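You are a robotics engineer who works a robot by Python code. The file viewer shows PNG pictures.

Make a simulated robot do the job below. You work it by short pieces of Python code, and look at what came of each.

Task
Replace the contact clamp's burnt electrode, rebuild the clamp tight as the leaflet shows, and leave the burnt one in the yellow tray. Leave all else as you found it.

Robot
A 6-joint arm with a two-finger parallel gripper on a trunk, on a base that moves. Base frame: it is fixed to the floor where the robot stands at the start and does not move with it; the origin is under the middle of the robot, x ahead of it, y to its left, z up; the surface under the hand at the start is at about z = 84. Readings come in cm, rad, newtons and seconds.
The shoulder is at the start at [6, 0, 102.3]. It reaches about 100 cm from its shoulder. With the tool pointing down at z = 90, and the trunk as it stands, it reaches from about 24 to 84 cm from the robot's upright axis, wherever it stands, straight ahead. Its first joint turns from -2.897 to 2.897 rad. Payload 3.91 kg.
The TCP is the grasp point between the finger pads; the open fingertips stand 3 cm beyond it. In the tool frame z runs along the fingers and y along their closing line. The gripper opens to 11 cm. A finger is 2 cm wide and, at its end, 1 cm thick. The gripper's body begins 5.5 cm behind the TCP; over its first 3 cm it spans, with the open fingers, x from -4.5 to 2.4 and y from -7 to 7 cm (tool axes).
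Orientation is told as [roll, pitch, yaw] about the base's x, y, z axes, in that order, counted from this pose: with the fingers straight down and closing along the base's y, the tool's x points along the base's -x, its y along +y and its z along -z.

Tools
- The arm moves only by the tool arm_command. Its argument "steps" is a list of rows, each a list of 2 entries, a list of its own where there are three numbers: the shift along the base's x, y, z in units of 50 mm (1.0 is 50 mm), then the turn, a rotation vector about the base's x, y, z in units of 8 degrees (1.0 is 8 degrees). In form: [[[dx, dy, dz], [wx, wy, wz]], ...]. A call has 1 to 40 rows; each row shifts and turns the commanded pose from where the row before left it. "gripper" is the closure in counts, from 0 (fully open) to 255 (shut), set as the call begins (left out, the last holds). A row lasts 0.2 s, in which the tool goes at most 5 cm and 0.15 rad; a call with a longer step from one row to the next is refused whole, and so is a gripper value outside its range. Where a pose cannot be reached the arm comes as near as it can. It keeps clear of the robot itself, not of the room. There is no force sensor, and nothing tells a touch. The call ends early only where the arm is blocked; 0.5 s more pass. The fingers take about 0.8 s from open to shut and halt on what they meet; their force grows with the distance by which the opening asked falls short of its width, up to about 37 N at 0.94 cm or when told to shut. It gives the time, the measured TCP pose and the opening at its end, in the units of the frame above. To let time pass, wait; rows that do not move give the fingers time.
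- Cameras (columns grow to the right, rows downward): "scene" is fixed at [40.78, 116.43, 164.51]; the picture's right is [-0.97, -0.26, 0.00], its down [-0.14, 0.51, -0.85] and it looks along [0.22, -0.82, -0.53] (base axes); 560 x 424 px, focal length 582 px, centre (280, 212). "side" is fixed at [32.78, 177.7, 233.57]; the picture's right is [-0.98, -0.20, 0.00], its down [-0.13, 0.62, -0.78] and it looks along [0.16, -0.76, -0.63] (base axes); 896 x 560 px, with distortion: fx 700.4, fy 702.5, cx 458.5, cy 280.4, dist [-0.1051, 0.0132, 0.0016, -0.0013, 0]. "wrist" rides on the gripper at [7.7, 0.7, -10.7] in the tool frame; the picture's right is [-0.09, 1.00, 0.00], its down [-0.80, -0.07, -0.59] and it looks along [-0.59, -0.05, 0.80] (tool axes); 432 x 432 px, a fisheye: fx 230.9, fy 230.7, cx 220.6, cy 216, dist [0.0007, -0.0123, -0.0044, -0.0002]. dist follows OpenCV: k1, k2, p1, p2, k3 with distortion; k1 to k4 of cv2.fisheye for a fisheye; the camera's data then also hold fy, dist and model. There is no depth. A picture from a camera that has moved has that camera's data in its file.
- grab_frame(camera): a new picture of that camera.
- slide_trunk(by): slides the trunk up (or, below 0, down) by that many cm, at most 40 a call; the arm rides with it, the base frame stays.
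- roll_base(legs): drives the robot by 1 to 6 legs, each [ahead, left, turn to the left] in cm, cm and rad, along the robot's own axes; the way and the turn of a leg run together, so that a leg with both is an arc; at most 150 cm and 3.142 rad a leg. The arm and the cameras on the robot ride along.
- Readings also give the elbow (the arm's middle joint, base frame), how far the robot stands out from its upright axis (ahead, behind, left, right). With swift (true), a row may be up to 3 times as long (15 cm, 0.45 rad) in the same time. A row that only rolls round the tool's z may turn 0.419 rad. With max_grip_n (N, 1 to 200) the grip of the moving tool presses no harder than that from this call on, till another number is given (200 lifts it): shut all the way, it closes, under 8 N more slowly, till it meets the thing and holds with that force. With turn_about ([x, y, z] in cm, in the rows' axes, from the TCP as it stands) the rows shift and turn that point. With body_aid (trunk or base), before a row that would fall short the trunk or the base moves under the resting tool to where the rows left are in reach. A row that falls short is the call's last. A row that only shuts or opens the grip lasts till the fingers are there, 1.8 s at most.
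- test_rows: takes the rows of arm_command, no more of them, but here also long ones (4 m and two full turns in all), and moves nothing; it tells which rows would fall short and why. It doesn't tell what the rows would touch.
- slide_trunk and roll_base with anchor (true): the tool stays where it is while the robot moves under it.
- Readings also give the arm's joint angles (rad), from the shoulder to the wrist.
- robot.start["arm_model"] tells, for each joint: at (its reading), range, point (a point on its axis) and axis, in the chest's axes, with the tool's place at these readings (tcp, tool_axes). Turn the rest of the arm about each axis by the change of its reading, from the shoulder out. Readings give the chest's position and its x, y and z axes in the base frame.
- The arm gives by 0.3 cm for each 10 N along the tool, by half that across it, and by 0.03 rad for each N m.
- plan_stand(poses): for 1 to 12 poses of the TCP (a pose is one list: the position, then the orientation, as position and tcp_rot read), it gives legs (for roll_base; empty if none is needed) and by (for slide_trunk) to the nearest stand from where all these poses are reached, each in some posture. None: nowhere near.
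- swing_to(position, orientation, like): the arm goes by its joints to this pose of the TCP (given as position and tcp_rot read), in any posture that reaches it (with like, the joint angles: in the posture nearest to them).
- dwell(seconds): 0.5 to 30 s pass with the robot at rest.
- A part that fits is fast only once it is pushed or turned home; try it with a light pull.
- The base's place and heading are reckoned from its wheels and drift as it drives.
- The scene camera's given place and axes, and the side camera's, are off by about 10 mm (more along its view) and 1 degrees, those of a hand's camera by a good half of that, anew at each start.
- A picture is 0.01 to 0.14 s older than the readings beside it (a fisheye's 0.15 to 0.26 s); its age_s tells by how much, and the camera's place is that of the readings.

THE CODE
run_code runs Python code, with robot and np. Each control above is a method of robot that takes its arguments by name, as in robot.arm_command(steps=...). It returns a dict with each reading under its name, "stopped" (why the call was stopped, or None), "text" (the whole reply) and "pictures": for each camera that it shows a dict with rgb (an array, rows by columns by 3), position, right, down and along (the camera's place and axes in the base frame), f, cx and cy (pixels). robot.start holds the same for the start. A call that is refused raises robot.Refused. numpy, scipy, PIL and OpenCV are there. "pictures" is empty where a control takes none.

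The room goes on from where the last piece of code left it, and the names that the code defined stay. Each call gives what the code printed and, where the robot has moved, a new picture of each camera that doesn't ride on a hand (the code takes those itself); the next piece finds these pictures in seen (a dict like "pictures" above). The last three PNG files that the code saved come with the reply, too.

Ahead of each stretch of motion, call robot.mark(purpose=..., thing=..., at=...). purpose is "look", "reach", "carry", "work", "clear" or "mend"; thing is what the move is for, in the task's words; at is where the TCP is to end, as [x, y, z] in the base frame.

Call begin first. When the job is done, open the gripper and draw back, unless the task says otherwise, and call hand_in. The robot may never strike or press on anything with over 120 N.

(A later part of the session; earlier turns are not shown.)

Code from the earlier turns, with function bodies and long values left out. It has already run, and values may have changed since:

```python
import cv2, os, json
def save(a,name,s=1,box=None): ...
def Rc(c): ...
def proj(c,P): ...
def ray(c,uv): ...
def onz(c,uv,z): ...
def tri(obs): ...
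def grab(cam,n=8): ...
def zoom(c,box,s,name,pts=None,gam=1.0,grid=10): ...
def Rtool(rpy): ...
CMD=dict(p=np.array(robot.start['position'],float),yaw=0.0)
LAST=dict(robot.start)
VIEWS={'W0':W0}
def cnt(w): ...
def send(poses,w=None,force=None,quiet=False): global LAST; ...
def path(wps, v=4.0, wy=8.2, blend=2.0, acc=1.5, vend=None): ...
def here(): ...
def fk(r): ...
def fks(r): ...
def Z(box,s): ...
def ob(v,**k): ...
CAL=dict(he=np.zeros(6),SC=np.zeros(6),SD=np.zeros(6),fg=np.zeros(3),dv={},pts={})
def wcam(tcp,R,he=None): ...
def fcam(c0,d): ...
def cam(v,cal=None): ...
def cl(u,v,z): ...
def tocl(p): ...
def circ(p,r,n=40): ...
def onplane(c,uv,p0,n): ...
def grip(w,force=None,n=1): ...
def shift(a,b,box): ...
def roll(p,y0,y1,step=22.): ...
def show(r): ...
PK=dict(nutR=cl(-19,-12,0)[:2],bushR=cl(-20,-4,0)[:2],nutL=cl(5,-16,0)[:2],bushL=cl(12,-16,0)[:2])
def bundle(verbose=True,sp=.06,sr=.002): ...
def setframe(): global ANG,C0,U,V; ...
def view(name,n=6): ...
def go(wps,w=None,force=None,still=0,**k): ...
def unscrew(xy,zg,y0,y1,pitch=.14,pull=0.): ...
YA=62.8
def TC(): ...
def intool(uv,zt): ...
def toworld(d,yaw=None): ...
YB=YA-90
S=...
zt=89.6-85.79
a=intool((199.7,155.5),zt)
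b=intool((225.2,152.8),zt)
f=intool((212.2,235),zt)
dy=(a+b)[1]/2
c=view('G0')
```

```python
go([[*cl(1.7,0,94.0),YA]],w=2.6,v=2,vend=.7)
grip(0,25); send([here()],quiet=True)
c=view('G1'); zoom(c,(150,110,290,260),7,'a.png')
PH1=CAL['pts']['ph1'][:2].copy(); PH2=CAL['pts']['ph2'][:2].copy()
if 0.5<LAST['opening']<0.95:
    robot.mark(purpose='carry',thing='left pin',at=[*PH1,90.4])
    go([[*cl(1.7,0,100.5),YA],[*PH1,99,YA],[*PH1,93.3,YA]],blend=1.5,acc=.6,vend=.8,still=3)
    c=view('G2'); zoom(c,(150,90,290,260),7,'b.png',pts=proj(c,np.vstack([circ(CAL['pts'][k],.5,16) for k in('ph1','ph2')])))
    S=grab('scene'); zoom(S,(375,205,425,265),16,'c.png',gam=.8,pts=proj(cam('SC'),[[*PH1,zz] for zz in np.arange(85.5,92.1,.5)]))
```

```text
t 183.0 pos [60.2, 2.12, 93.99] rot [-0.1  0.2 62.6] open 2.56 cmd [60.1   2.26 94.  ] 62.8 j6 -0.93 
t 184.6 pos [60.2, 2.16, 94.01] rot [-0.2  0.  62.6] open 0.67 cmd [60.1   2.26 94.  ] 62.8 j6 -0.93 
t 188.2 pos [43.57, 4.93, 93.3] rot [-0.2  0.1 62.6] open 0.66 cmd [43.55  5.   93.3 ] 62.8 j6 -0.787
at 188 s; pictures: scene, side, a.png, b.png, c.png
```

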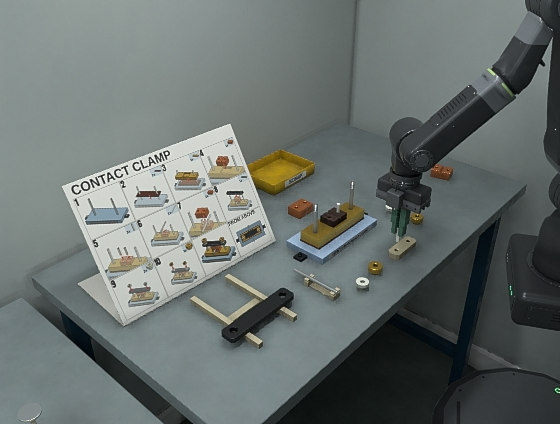

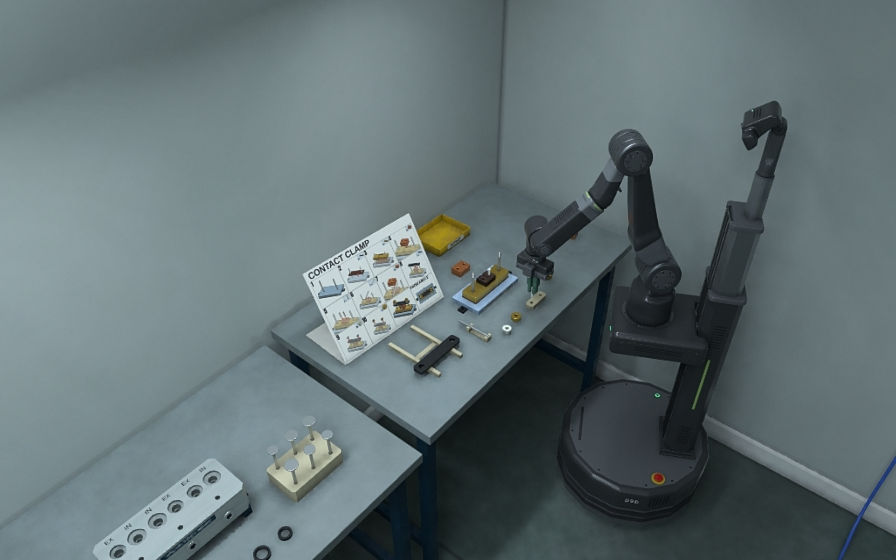

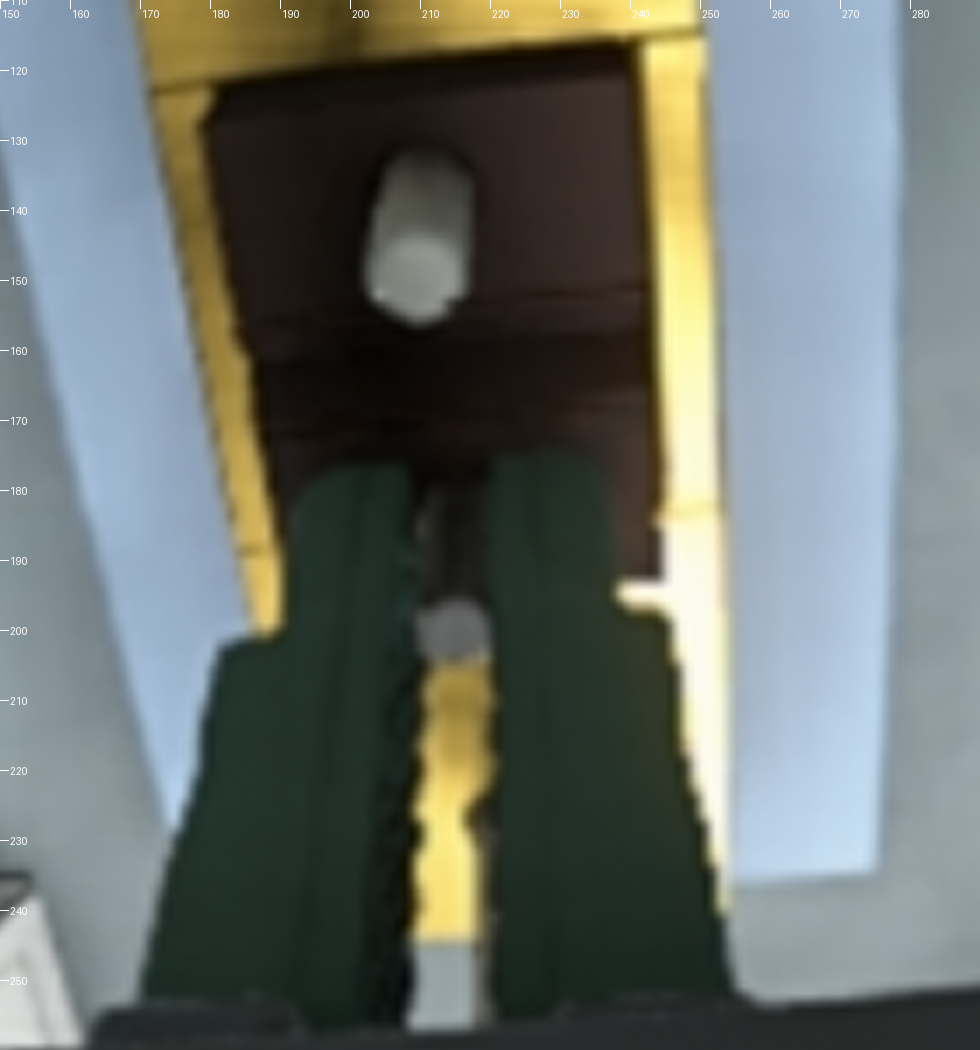

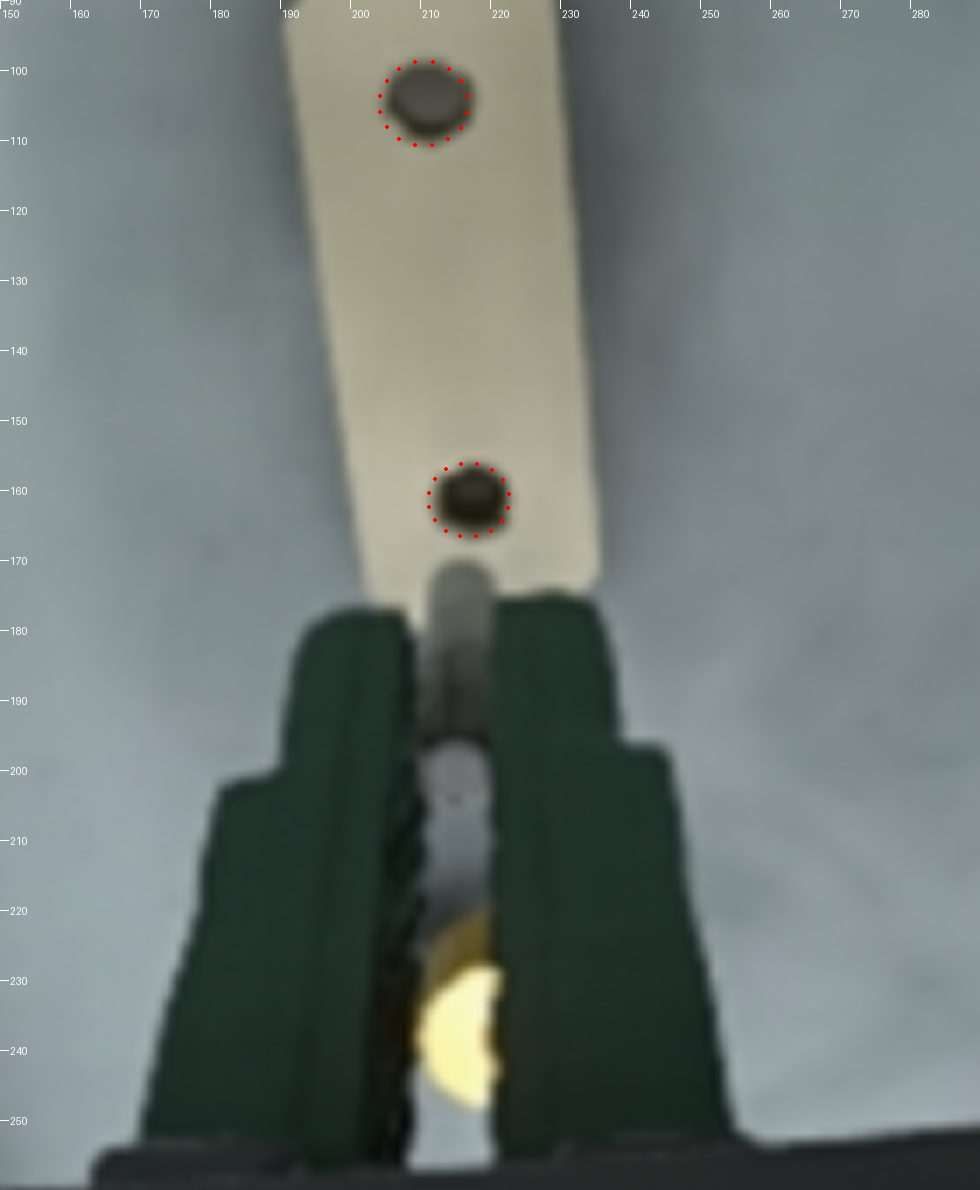

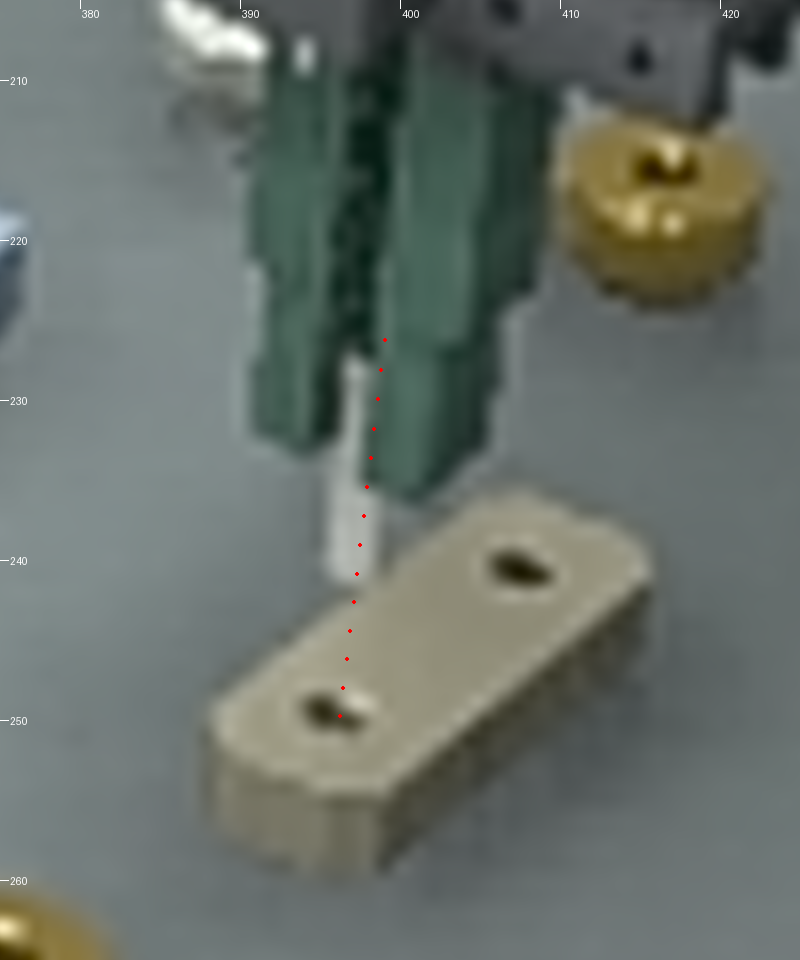

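```python
def blob(c,uv,r=9,dark=True):
    g=cv2.cvtColor(np.asarray(c['rgb'],np.float32),cv2.COLOR_RGB2GRAY); s=8
    M=np.float32([[s,0,-(uv[0]-r)*s],[0,s,-(uv[1]-r)*s]]); g=cv2.warpAffine(g,M,(2*r*s+1,2*r*s+1),flags=cv2.INTER_CUBIC)
    yy,xx=np.mgrid[:g.shape[0],:g.shape[1]]; rr=np.hypot(xx-r*s,yy-r*s)/s
    bg=np.median(g[(rr>r-1.2)&(rr<r)]); fg=np.median(g[rr<r*.3]); t=bg+(fg-bg)*.4
    m=((g<t) if fg<bg else (g>t))&(rr<r)
    cs,_=cv2.findContours(m.astype(np.uint8),cv2.RETR_EXTERNAL,cv2.CHAIN_APPROX_NONE); k=max(cs,key=cv2.contourArea)
    (x,y),(a,b),an=cv2.fitEllipse(k); return np.array([uv[0]-r+x/s,uv[1]-r+y/s]),np.round([a/s,b/s],1)
c=cam('G2')
h,sz=blob(c,(217.4,161.2),8); print(h,sz,intool(h,93.3-85.47))
h2,sz=blob(c,(211.3,104.5),9); print(h2,sz,intool(h2,93.3-85.47))
print('top',intool((214.9,200.6),1.3),'tip front',intool((215.9,169.8),5.3),intool((215.9,169.8),5.2))
zoom(c,(200,150,235,210),18,'a.png',grid=5,pts=proj(TC(),np.vstack([circ([0,0,1.3],.4,24),circ([0,0,5.3],.4,24),circ([0,0,7.83],.48,24)])))
```

```text
[217.48044529 161.55741234] [10.4 11. ] [-0.04746972  0.08287237  7.83      ]
[211.32617645 104.55755711] [12.  13.4] [4.97276137 0.09792568 7.83      ]
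top [ 0.09951288 -0.02349894  1.3       ] tip front [0.34014916 0.01677621 5.3       ] [0.38615668 0.02279036 5.2       ]
at 188 s; pictures: a.png
```

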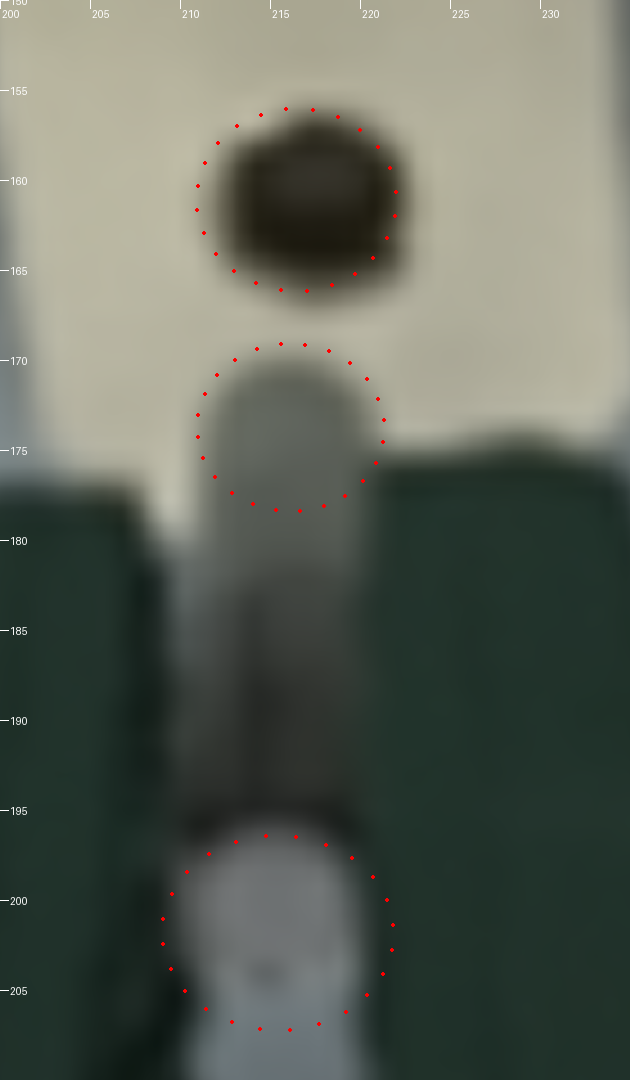

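```python
T1=CMD['p'][:2]+toworld([-0.05,0.07])[:2]
go([[*T1,91.8,YA],[*T1,90.3,YA]],v=.8,acc=.6,vend=.3,blend=.3); print(fks(LAST))
if LAST['position'][2]<90.5:
    go([[*T1,89.6,YA]],v=.5,acc=.5,vend=.3,still=2); print(fks(LAST))
c=view('G3'); zoom(c,(150,90,290,260),7,'b.png')
S=grab('scene'); zoom(S,(375,205,425,265),16,'c.png',gam=.8)
```

```text
t 189.7 pos [43.53, 4.96, 90.28] rot [-0.2  0.1 62.6] open 0.66 cmd [43.51  5.08 90.3 ] 62.8 j6 -0.782 
(array([43.56,  5.07, 90.18]), array([-0.21,  0.13, 62.62]))
t 190.8 pos [43.34, 4.98, 89.74] rot [-0.2  0.1 62.6] open 0.66 cmd [43.51  5.08 89.6 ] 62.8 j6 -0.782 
(array([43.53,  5.06, 89.71]), array([-0.29,  0.05, 62.62]))
at 191 s; pictures: scene, side, b.png, c.png
```

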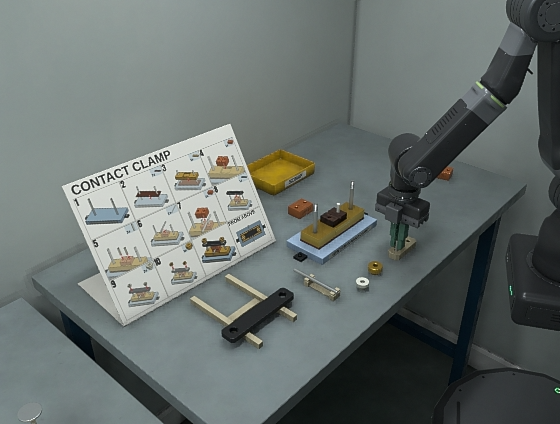

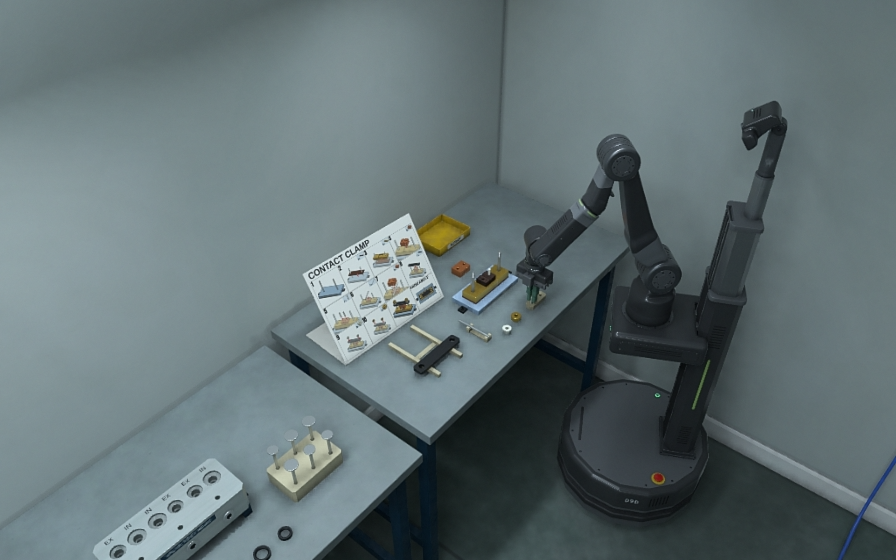

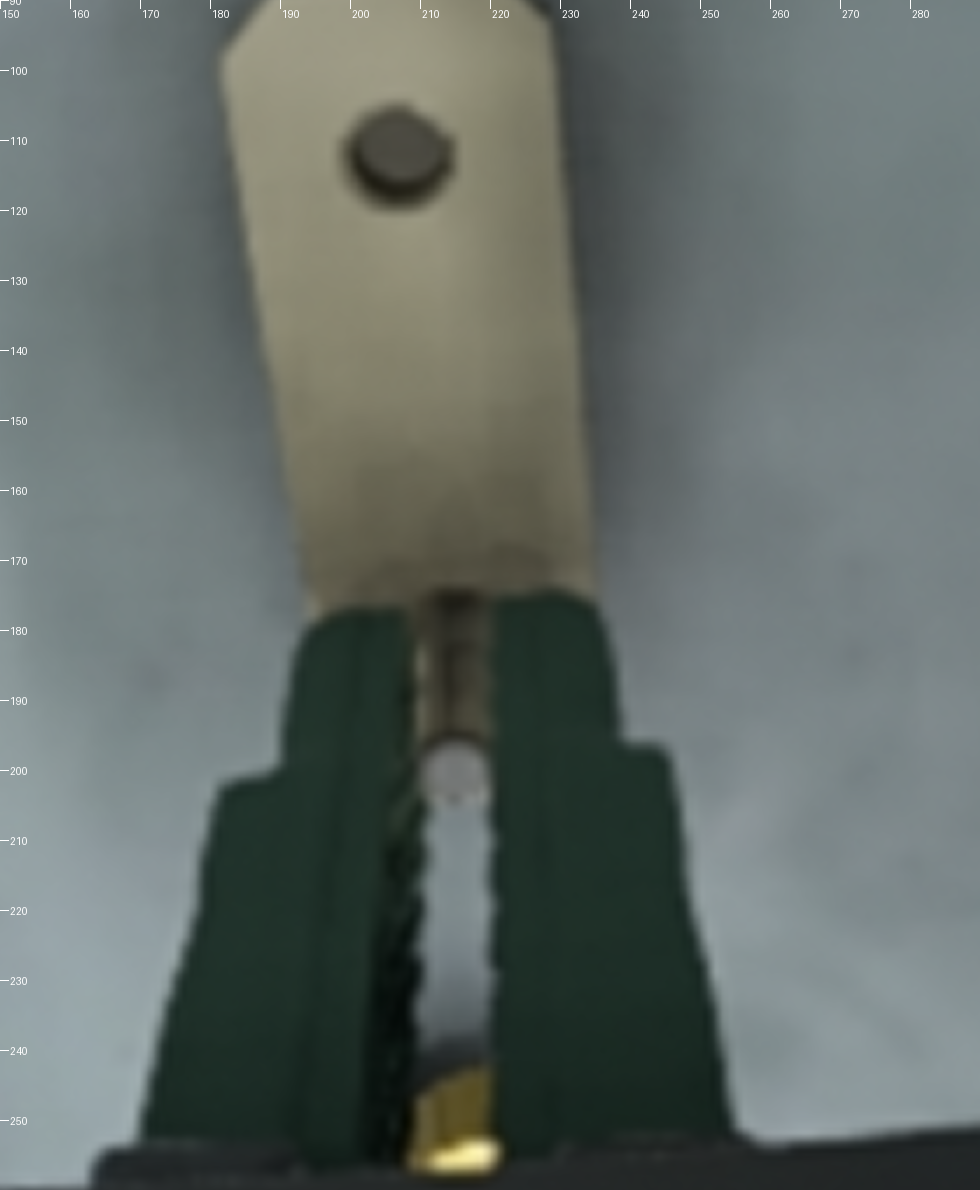

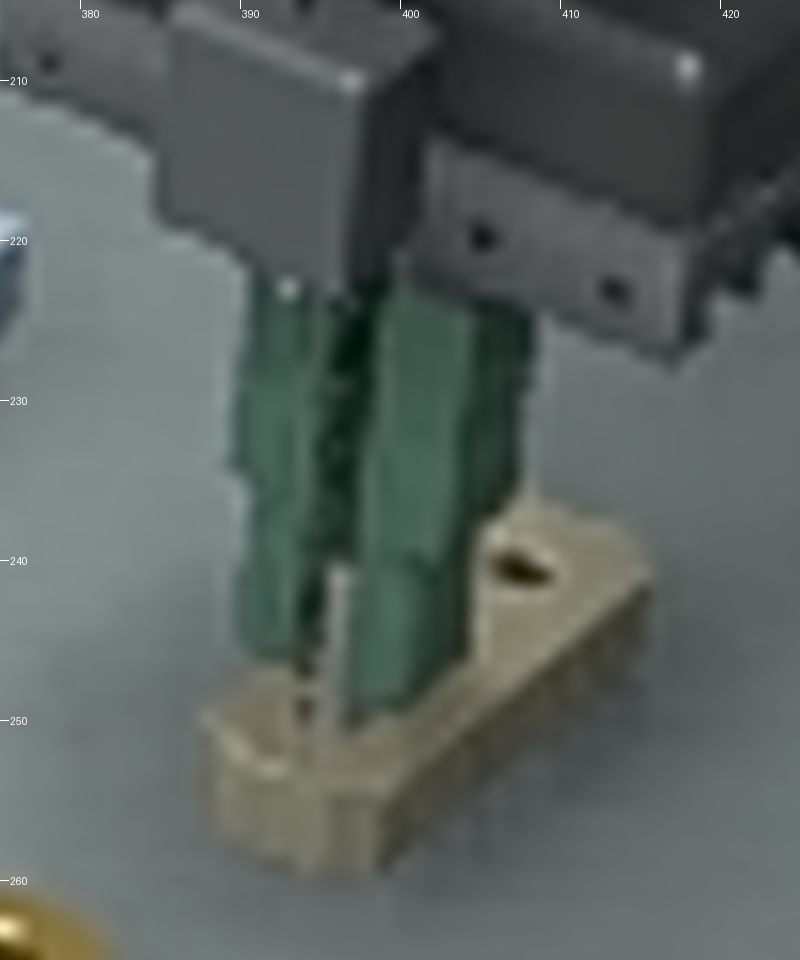

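```python
robot.mark(purpose='clear',thing='left pin',at=[*T1,94])
grip(2.6)
c=view('G4'); zoom(c,(170,140,260,230),10,'a.png')
robot.mark(purpose='reach',thing='right pin',at=list(cl(-1.7,0,94)))
go([[*T1,98,YA],[*cl(-1.7,0,99),YA],[*cl(-1.7,0,94),YA]],blend=2,vend=.7)
grip(0,25); send([here()],quiet=True)
c=view('G5'); zoom(c,(150,110,290,260),7,'b.png',gam=.7)
if 0.5<LAST['opening']<0.95:
    robot.mark(purpose='carry',thing='right pin',at=[*PH2,89.7])
    go([[*cl(-1.7,0,99.5),YA],[*cl(-3,-6,99.5),YA],[*PH2,98,YA],[*PH2,92.6,YA]],blend=1.5,acc=.6,vend=.8,still=3)
    c=view('G6')
    zoom(c,(200,150,235,210),18,'c.png',grid=5,pts=proj(TC(),np.vstack([circ([0,0,1.3],.4,24),circ([0,0,5.3],.4,24),circ([0,0,92.6-85.47],.48,24)])))
```

```text
t 191.7 pos [43.52, 5.01, 89.57] rot [-0.2  0.2 62.6] open 2.58 cmd [43.51  5.08 89.6 ] 62.8 j6 -0.782 
t 194.4 pos [58.61, -0.91, 93.97] rot [ 0.1  0.2 62.7] open 2.58 cmd [58.54 -0.76 94.  ] 62.8 j6 -0.984 
t 196.1 pos [58.57, -0.92, 94.02] rot [ 0.1  0.1 62.7] open 0.67 cmd [58.54 -0.76 94.  ] 62.8 j6 -0.988 
t 199.7 pos [41.39, 0.58, 92.64] rot [ 0.1  0.2 62.7] open 0.67 cmd [41.26  0.57 92.6 ] 62.8 j6 -0.894
at 200 s; pictures: scene, side, a.png, b.png, c.png
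```

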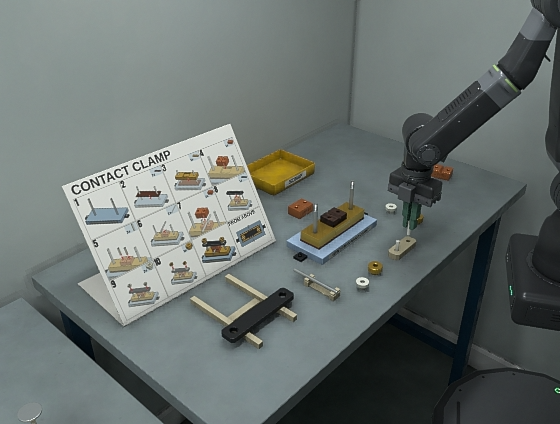

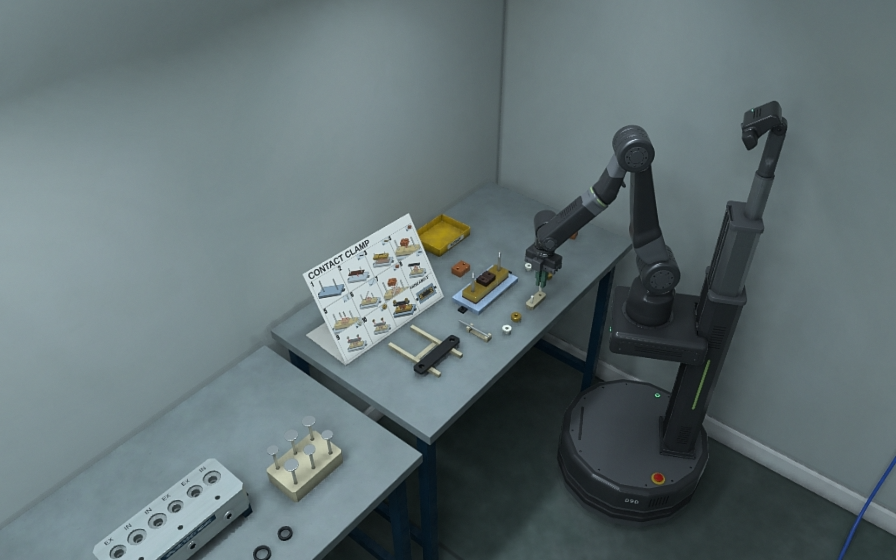

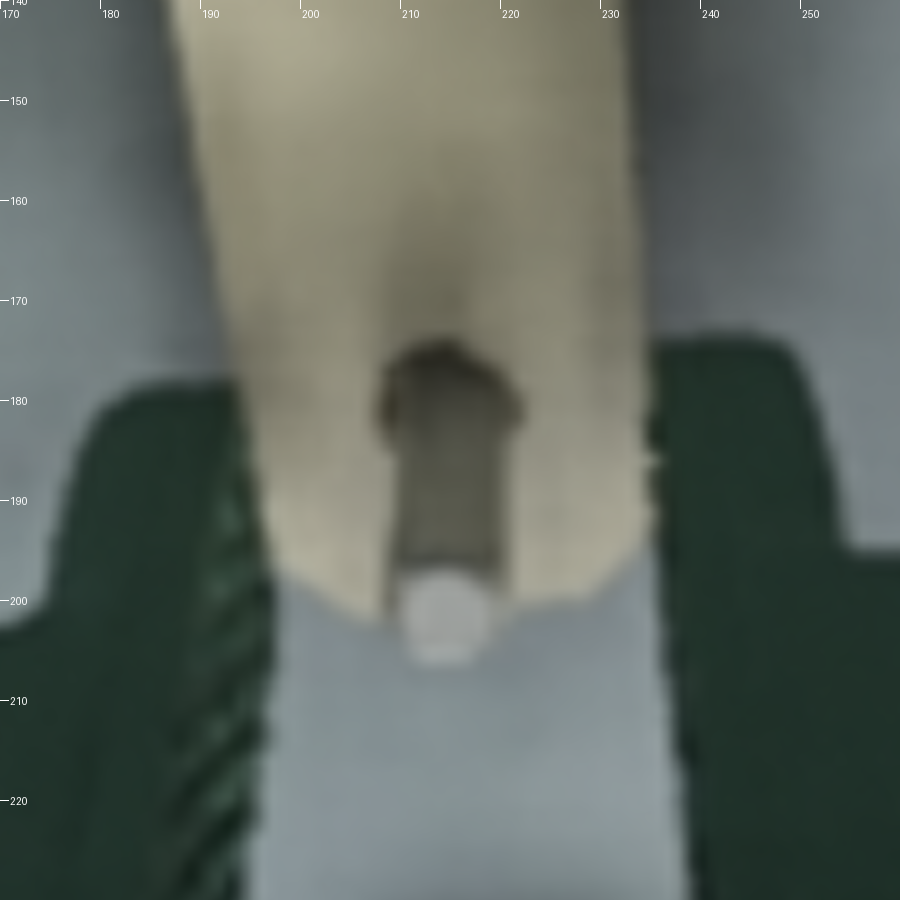

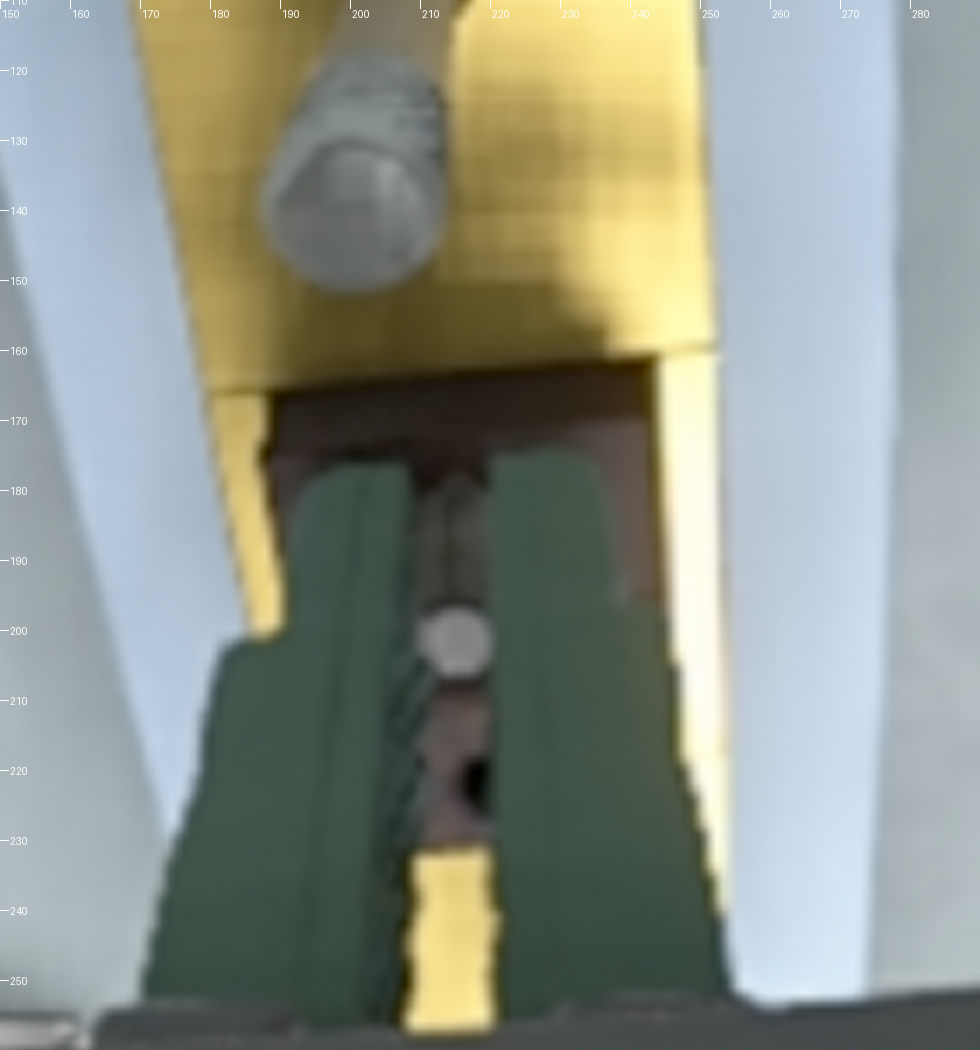

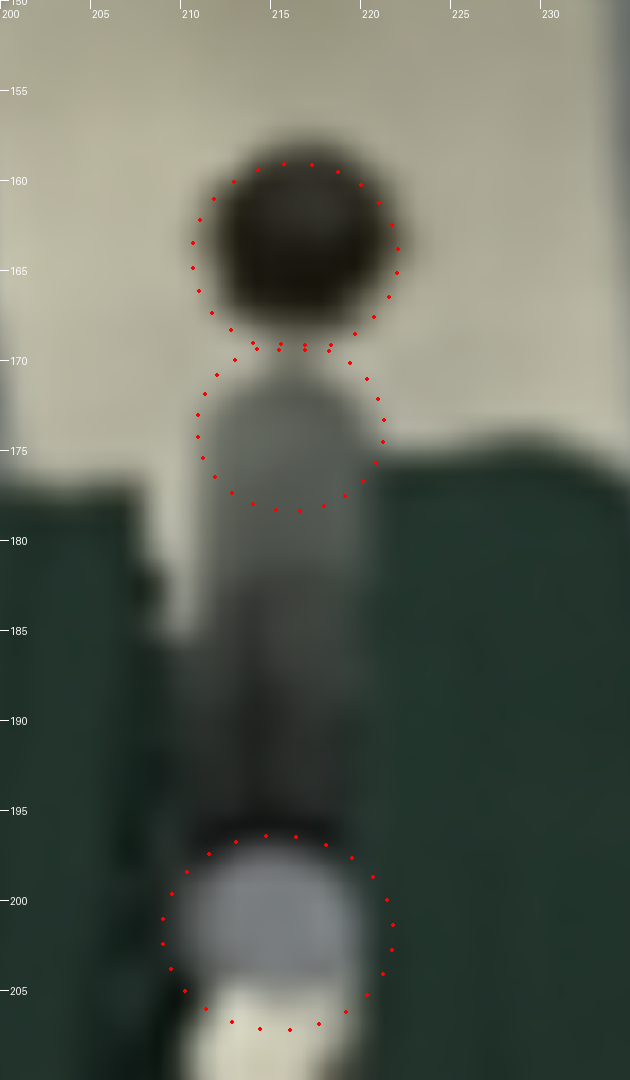

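```python
h,sz=blob(cam('G6'),(217,163.3),7); d=intool(h,92.6-85.47); print(h,d)
T2=CMD['p'][:2]+toworld([d[0]+0.04,d[1]])[:2]
go([[*T2,91.6,YA],[*T2,89.65,YA]],v=.7,acc=.6,vend=.2,blend=.3,still=1); print(fks(LAST))
c=view('G7')
assert LAST['position'][2]<90.0
robot.mark(purpose='clear',thing='right pin',at=[*T2,94])
grip(2.6)
c=view('G8'); zoom(c,(170,140,260,250),9,'a.png')
robot.mark(purpose='reach',thing='burnt electrode',at=list(cl(0,0,92.0)))
go([[*T2,98,YA],[*cl(-1.5,-7,99),YA],[*cl(0,0,98.5),YA],[*cl(0,0,95),YA]],blend=2,w=5.6,still=3)
c=view('H0'); zoom(c,(150,100,290,240),8,'b.png',gam=.6,pts=proj(c,np.vstack([circ(cl(u,0,90.3),.48,16) for u in(-1.7,1.7)]+[[cl(u,v,90.3) for u in(-2.7,2.7) for v in(-2,2)]])))
S=grab('scene'); zoom(S,(305,190,425,270),9,'c.png',gam=.8)
```

```text
[216.80017662 163.36618643] [0.08612899 0.04356127 7.13      ]
t 201.4 pos [41.21, 0.4, 89.77] rot [ 0.1  0.1 62.7] open 0.67 cmd [41.17  0.48 89.65] 62.8 j6 -0.899 
(array([41.27,  0.48, 89.77]), array([ 0.09,  0.06, 62.6 ]))
t 202.2 pos [41.18, 0.38, 89.72] rot [ 0.2  0.1 62.7] open 2.58 cmd [41.17  0.48 89.65] 62.8 j6 -0.899 
t 204.9 pos [59.25, 0.69, 95.02] rot [ 0.2  0.2 62.7] open 5.59 cmd [59.32  0.75 95.  ] 62.8 j6 -0.958
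at 205 s; pictures: scene, side, a.png, b.png, c.png
```

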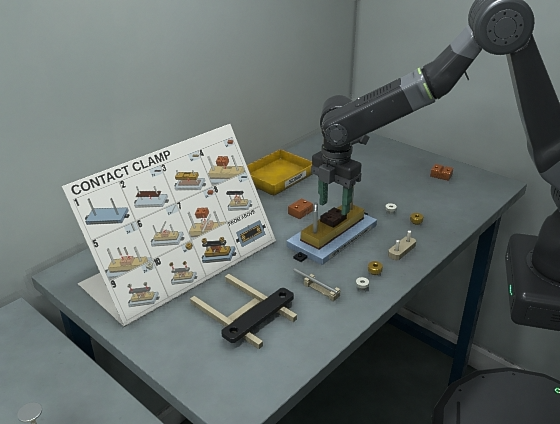

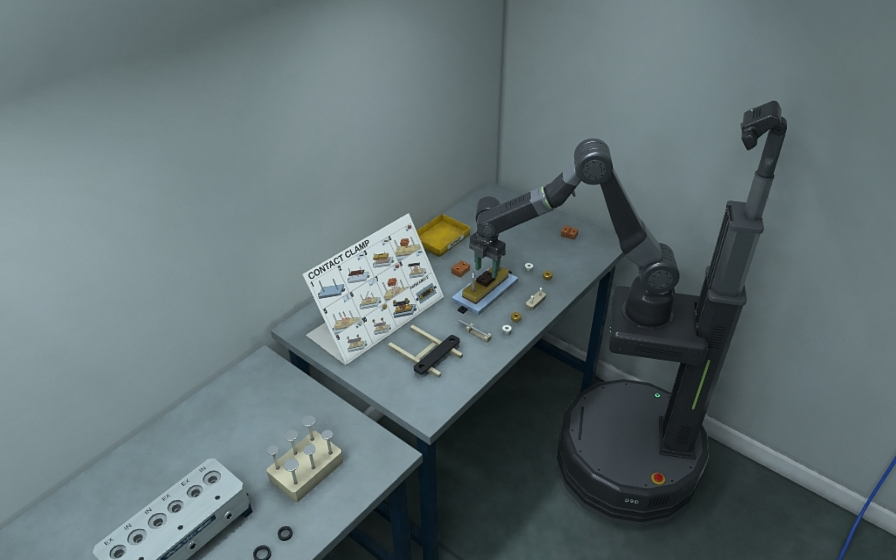

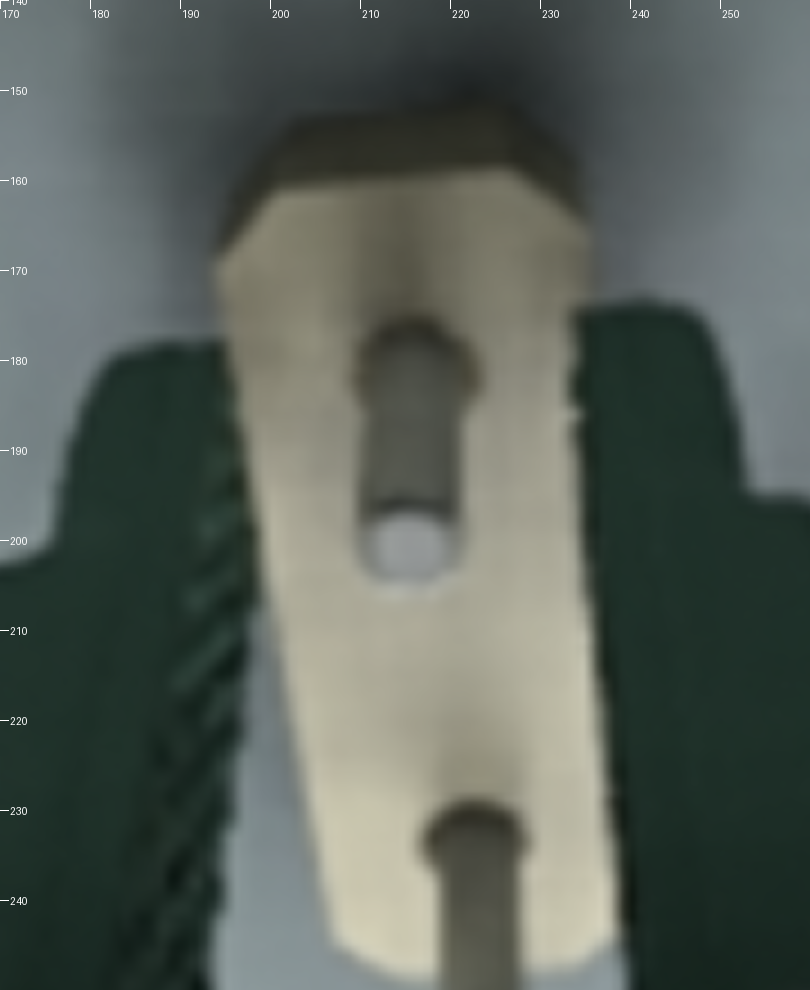

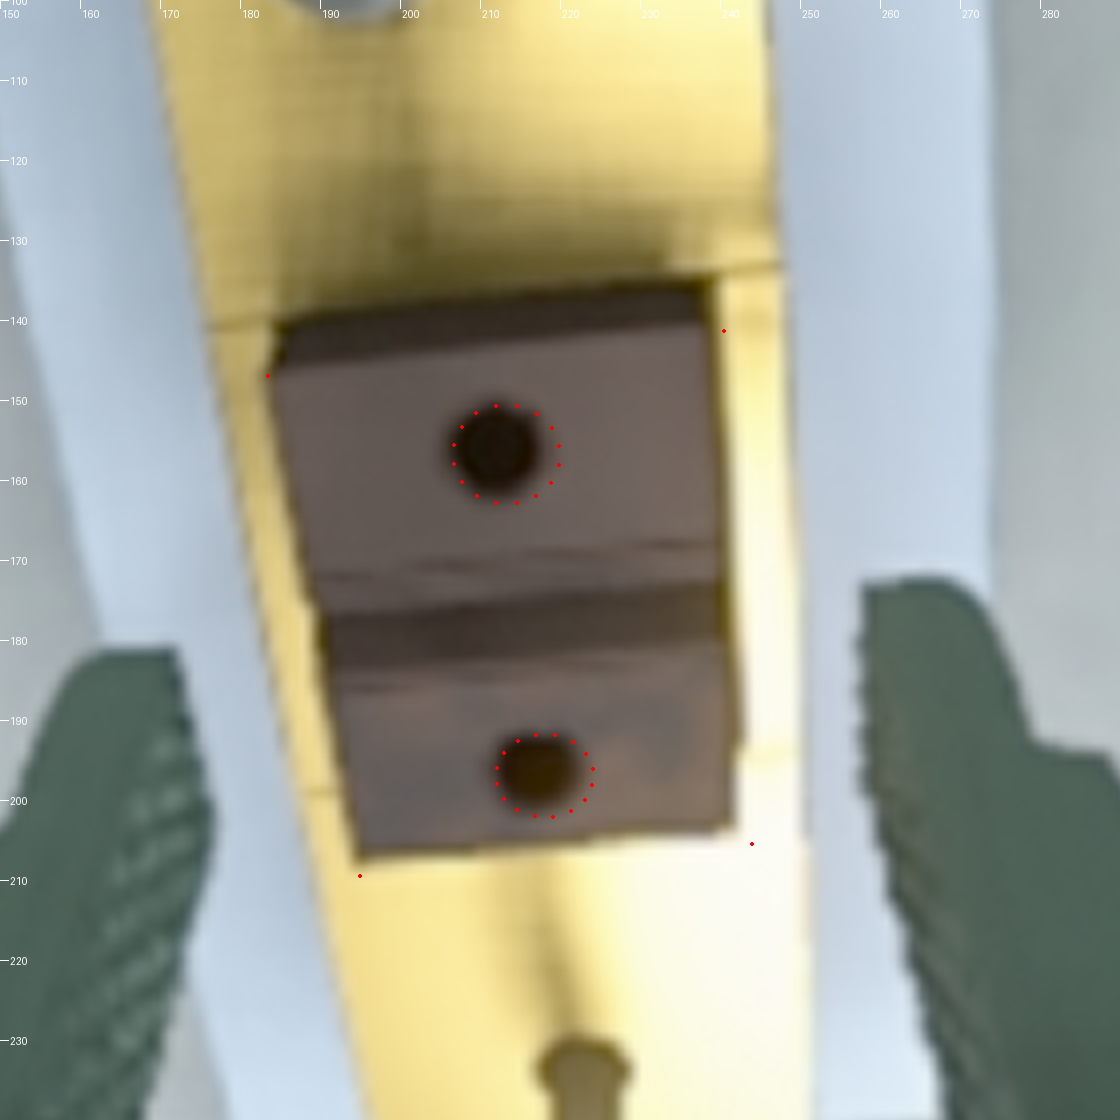

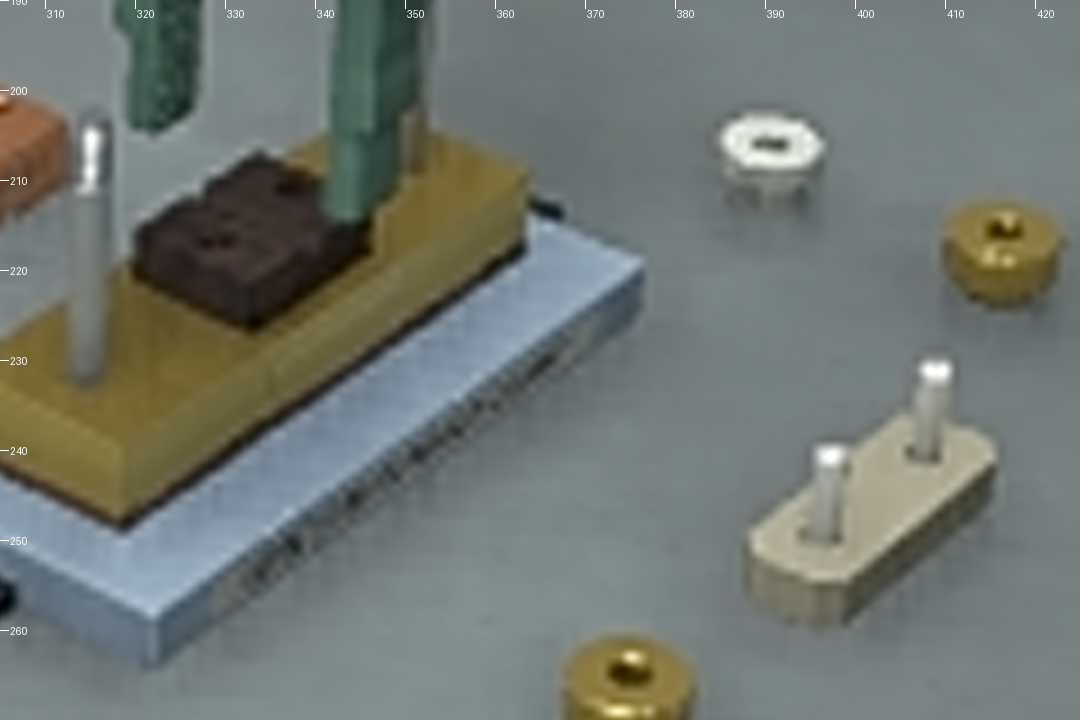

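```python
h1,_=blob(cam('H0'),(212.2,156.2),9); h2,_=blob(cam('H0'),(217.4,196.5),8)
for zt in (4.7,4.8,4.9): print(intool(h1,zt),intool(h2,zt))
go([[*cl(0,0.03,92.0),YA]],v=2,vend=.7)
grip(0,25); send([here()],quiet=True)
c=view('H1'); zoom(c,(150,110,290,250),7,'a.png',gam=.6)
z=Z((230,140),5); S=cam('SC')
for nm,xy in dict(farR=(252,50),nearR=(425,117),nearL=(222,222)).items():
    print(nm,[tocl(onz(S,np.array(z(*xy))-.4,zz)) for zz in (86.5,87,87.5)])
print('floor far right',[tocl(onz(S,np.array(z(250,93))-.4,zz)) for zz in (84.1,84.4,84.7)])
TR=cl(-14,28.6,0)[:2]
ps=[[*cl(0,0,98),YA],[*TR,97,YB],[*TR,88.3,YB]]
rows=[];p=CMD['p'].copy();y=CMD['yaw']
for q in ps: rows.append([list((np.array(q[:3])-p)/5),[0,0,(q[3]-y)/8]]);p=np.array(q[:3]);y=q[3]
print(robot.test_rows(steps=[[list(map(float,a)),list(map(float,b))] for a,b in rows])['text'])
zoom(VIEWS['W2'],(340,60,432,210),7,'b.png')
```

```text
[ 1.71277924 -0.13169524  4.7       ] [-1.6600171  -0.12003925  4.7       ]
[ 1.67386565 -0.13890331  4.8       ] [-1.72074969 -0.12717191  4.8       ]
[ 1.63495206 -0.14611138  4.9       ] [-1.78148229 -0.13430458  4.9       ]
t 206.1 pos [59.33, 0.63, 92.11] rot [ 0.2  0.2 62.7] open 5.59 cmd [59.35  0.74 92.  ] 62.8 j6 -0.96 
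t 207.6 pos [59.31, 0.64, 92.13] rot [ 0.1  0.1 62.7] open 4.01 cmd [59.35  0.74 92.  ] 62.8 j6 -0.962 
farR [array([-23.68,  38.58,  86.5 ]), array([-22.91,  37.88,  87.  ]), array([-22.14,  37.18,  87.5 ])]
nearR [array([-23.66,  24.91,  86.5 ]), array([-22.89,  24.3 ,  87.  ]), array([-22.12,  23.69,  87.5 ])]
nearL [array([-6.51, 25.31, 86.5 ]), array([-5.85, 24.69, 87.  ]), array([-5.2 , 24.08, 87.5 ])]
floor far right [array([-22.8 ,  37.97,  84.1 ]), array([-22.35,  37.57,  84.4 ]), array([-21.91,  37.16,  84.7 ])]
every row is in reach
at 208 s; pictures: scene, side, a.png, b.png
```

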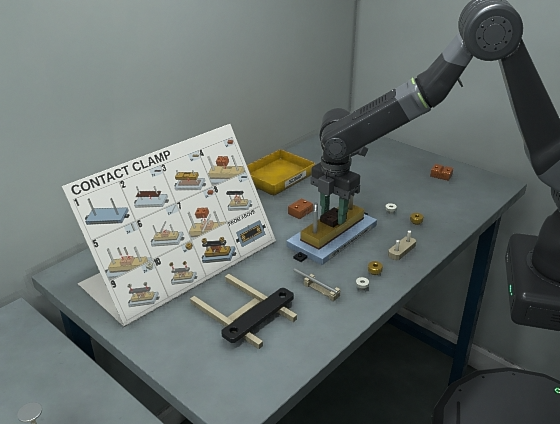

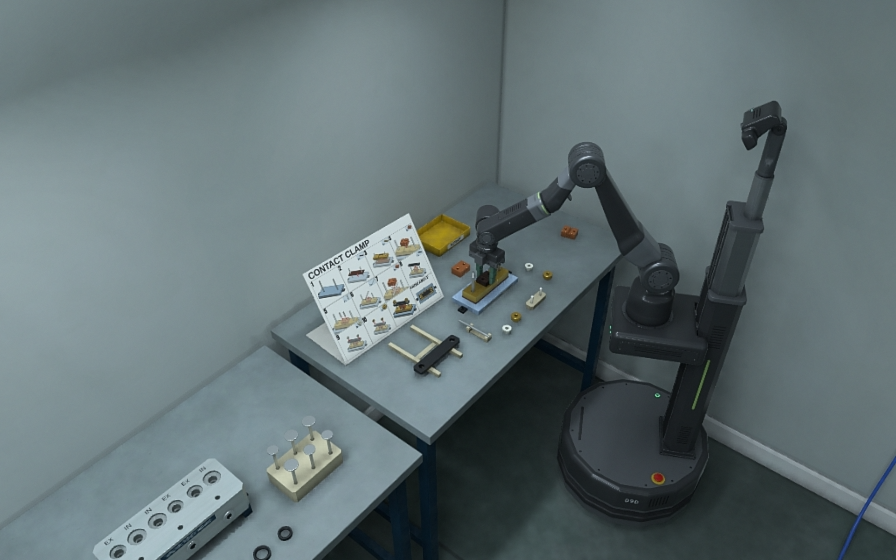

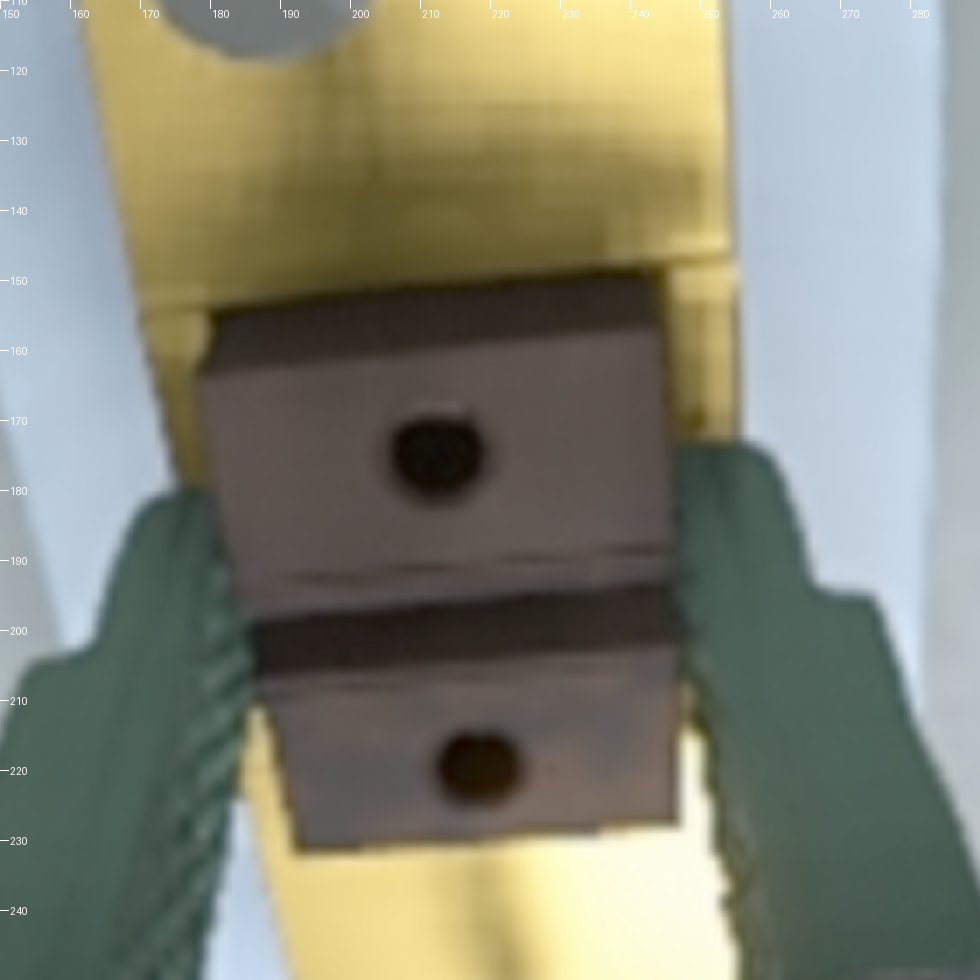

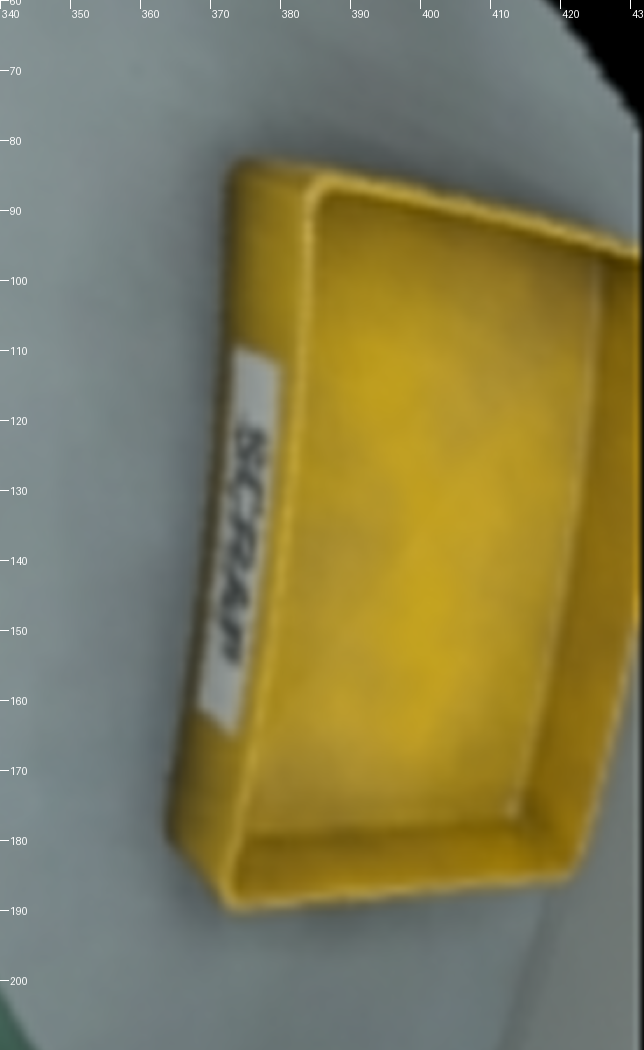

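```python
TR=cl(-14,29,0)[:2]; GE=CMD['p'].copy()
robot.mark(purpose='carry',thing='burnt electrode',at=[*TR,88.45])
go([[*GE[:2],97,YA],[*cl(-3,8,97),YA-15],[*TR,95.5,YB],[*TR,88.45,YB]],blend=2,acc=.6,vend=.35); print(fks(LAST))
robot.mark(purpose='clear',thing='burnt electrode',at=[*TR,95])
grip(5.8)
c=view('H2'); zoom(c,(0,0,432,300),2.6,'a.png',grid=50)
P=CAL['pts']; NE=((P['h1']+P['h2'])/2)[:2]; d=P['h1']-P['h2']; YN=np.degrees(np.arctan2(d[1],d[0])); print(NE,YN)
robot.mark(purpose='reach',thing='new electrode',at=[*NE,88.2])
go([[*TR,96,YB],[*NE,96,YN],[*NE,91.5,YN]],blend=3,v=4.5,still=3)
c=view('I0'); zoom(c,(150,100,290,240),8,'b.png',pts=proj(c,[P['h1'],P['h2']]))
S=grab('scene'); zoom(S,(240,140,380,250),8,'c.png',gam=.8)
```

```text
t 213.5 pos [78.66, -24.98, 88.55] rot [  0.1   0.2 -27.2] open 4.01 cmd [ 78.71 -24.96  88.45] -27.2 j6 0.229 
(array([ 78.77, -24.87,  88.6 ]), array([  0.04,   0.22, -27.22]))
t 214.4 pos [78.74, -25.03, 88.75] rot [  0.1   0.2 -27.2] open 5.82 cmd [ 78.71 -24.96  88.45] -27.2 j6 0.229 
[ 34.59583568 -37.60219078] -15.711488630692122
t 218.9 pos [34.67, -37.74, 91.5] rot [  0.   -0.1 -15.8] open 5.82 cmd [ 34.6 -37.6  91.5] -15.7 j6 -0.504
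at 219 s; pictures: scene, side, a.png, b.png, c.png
```

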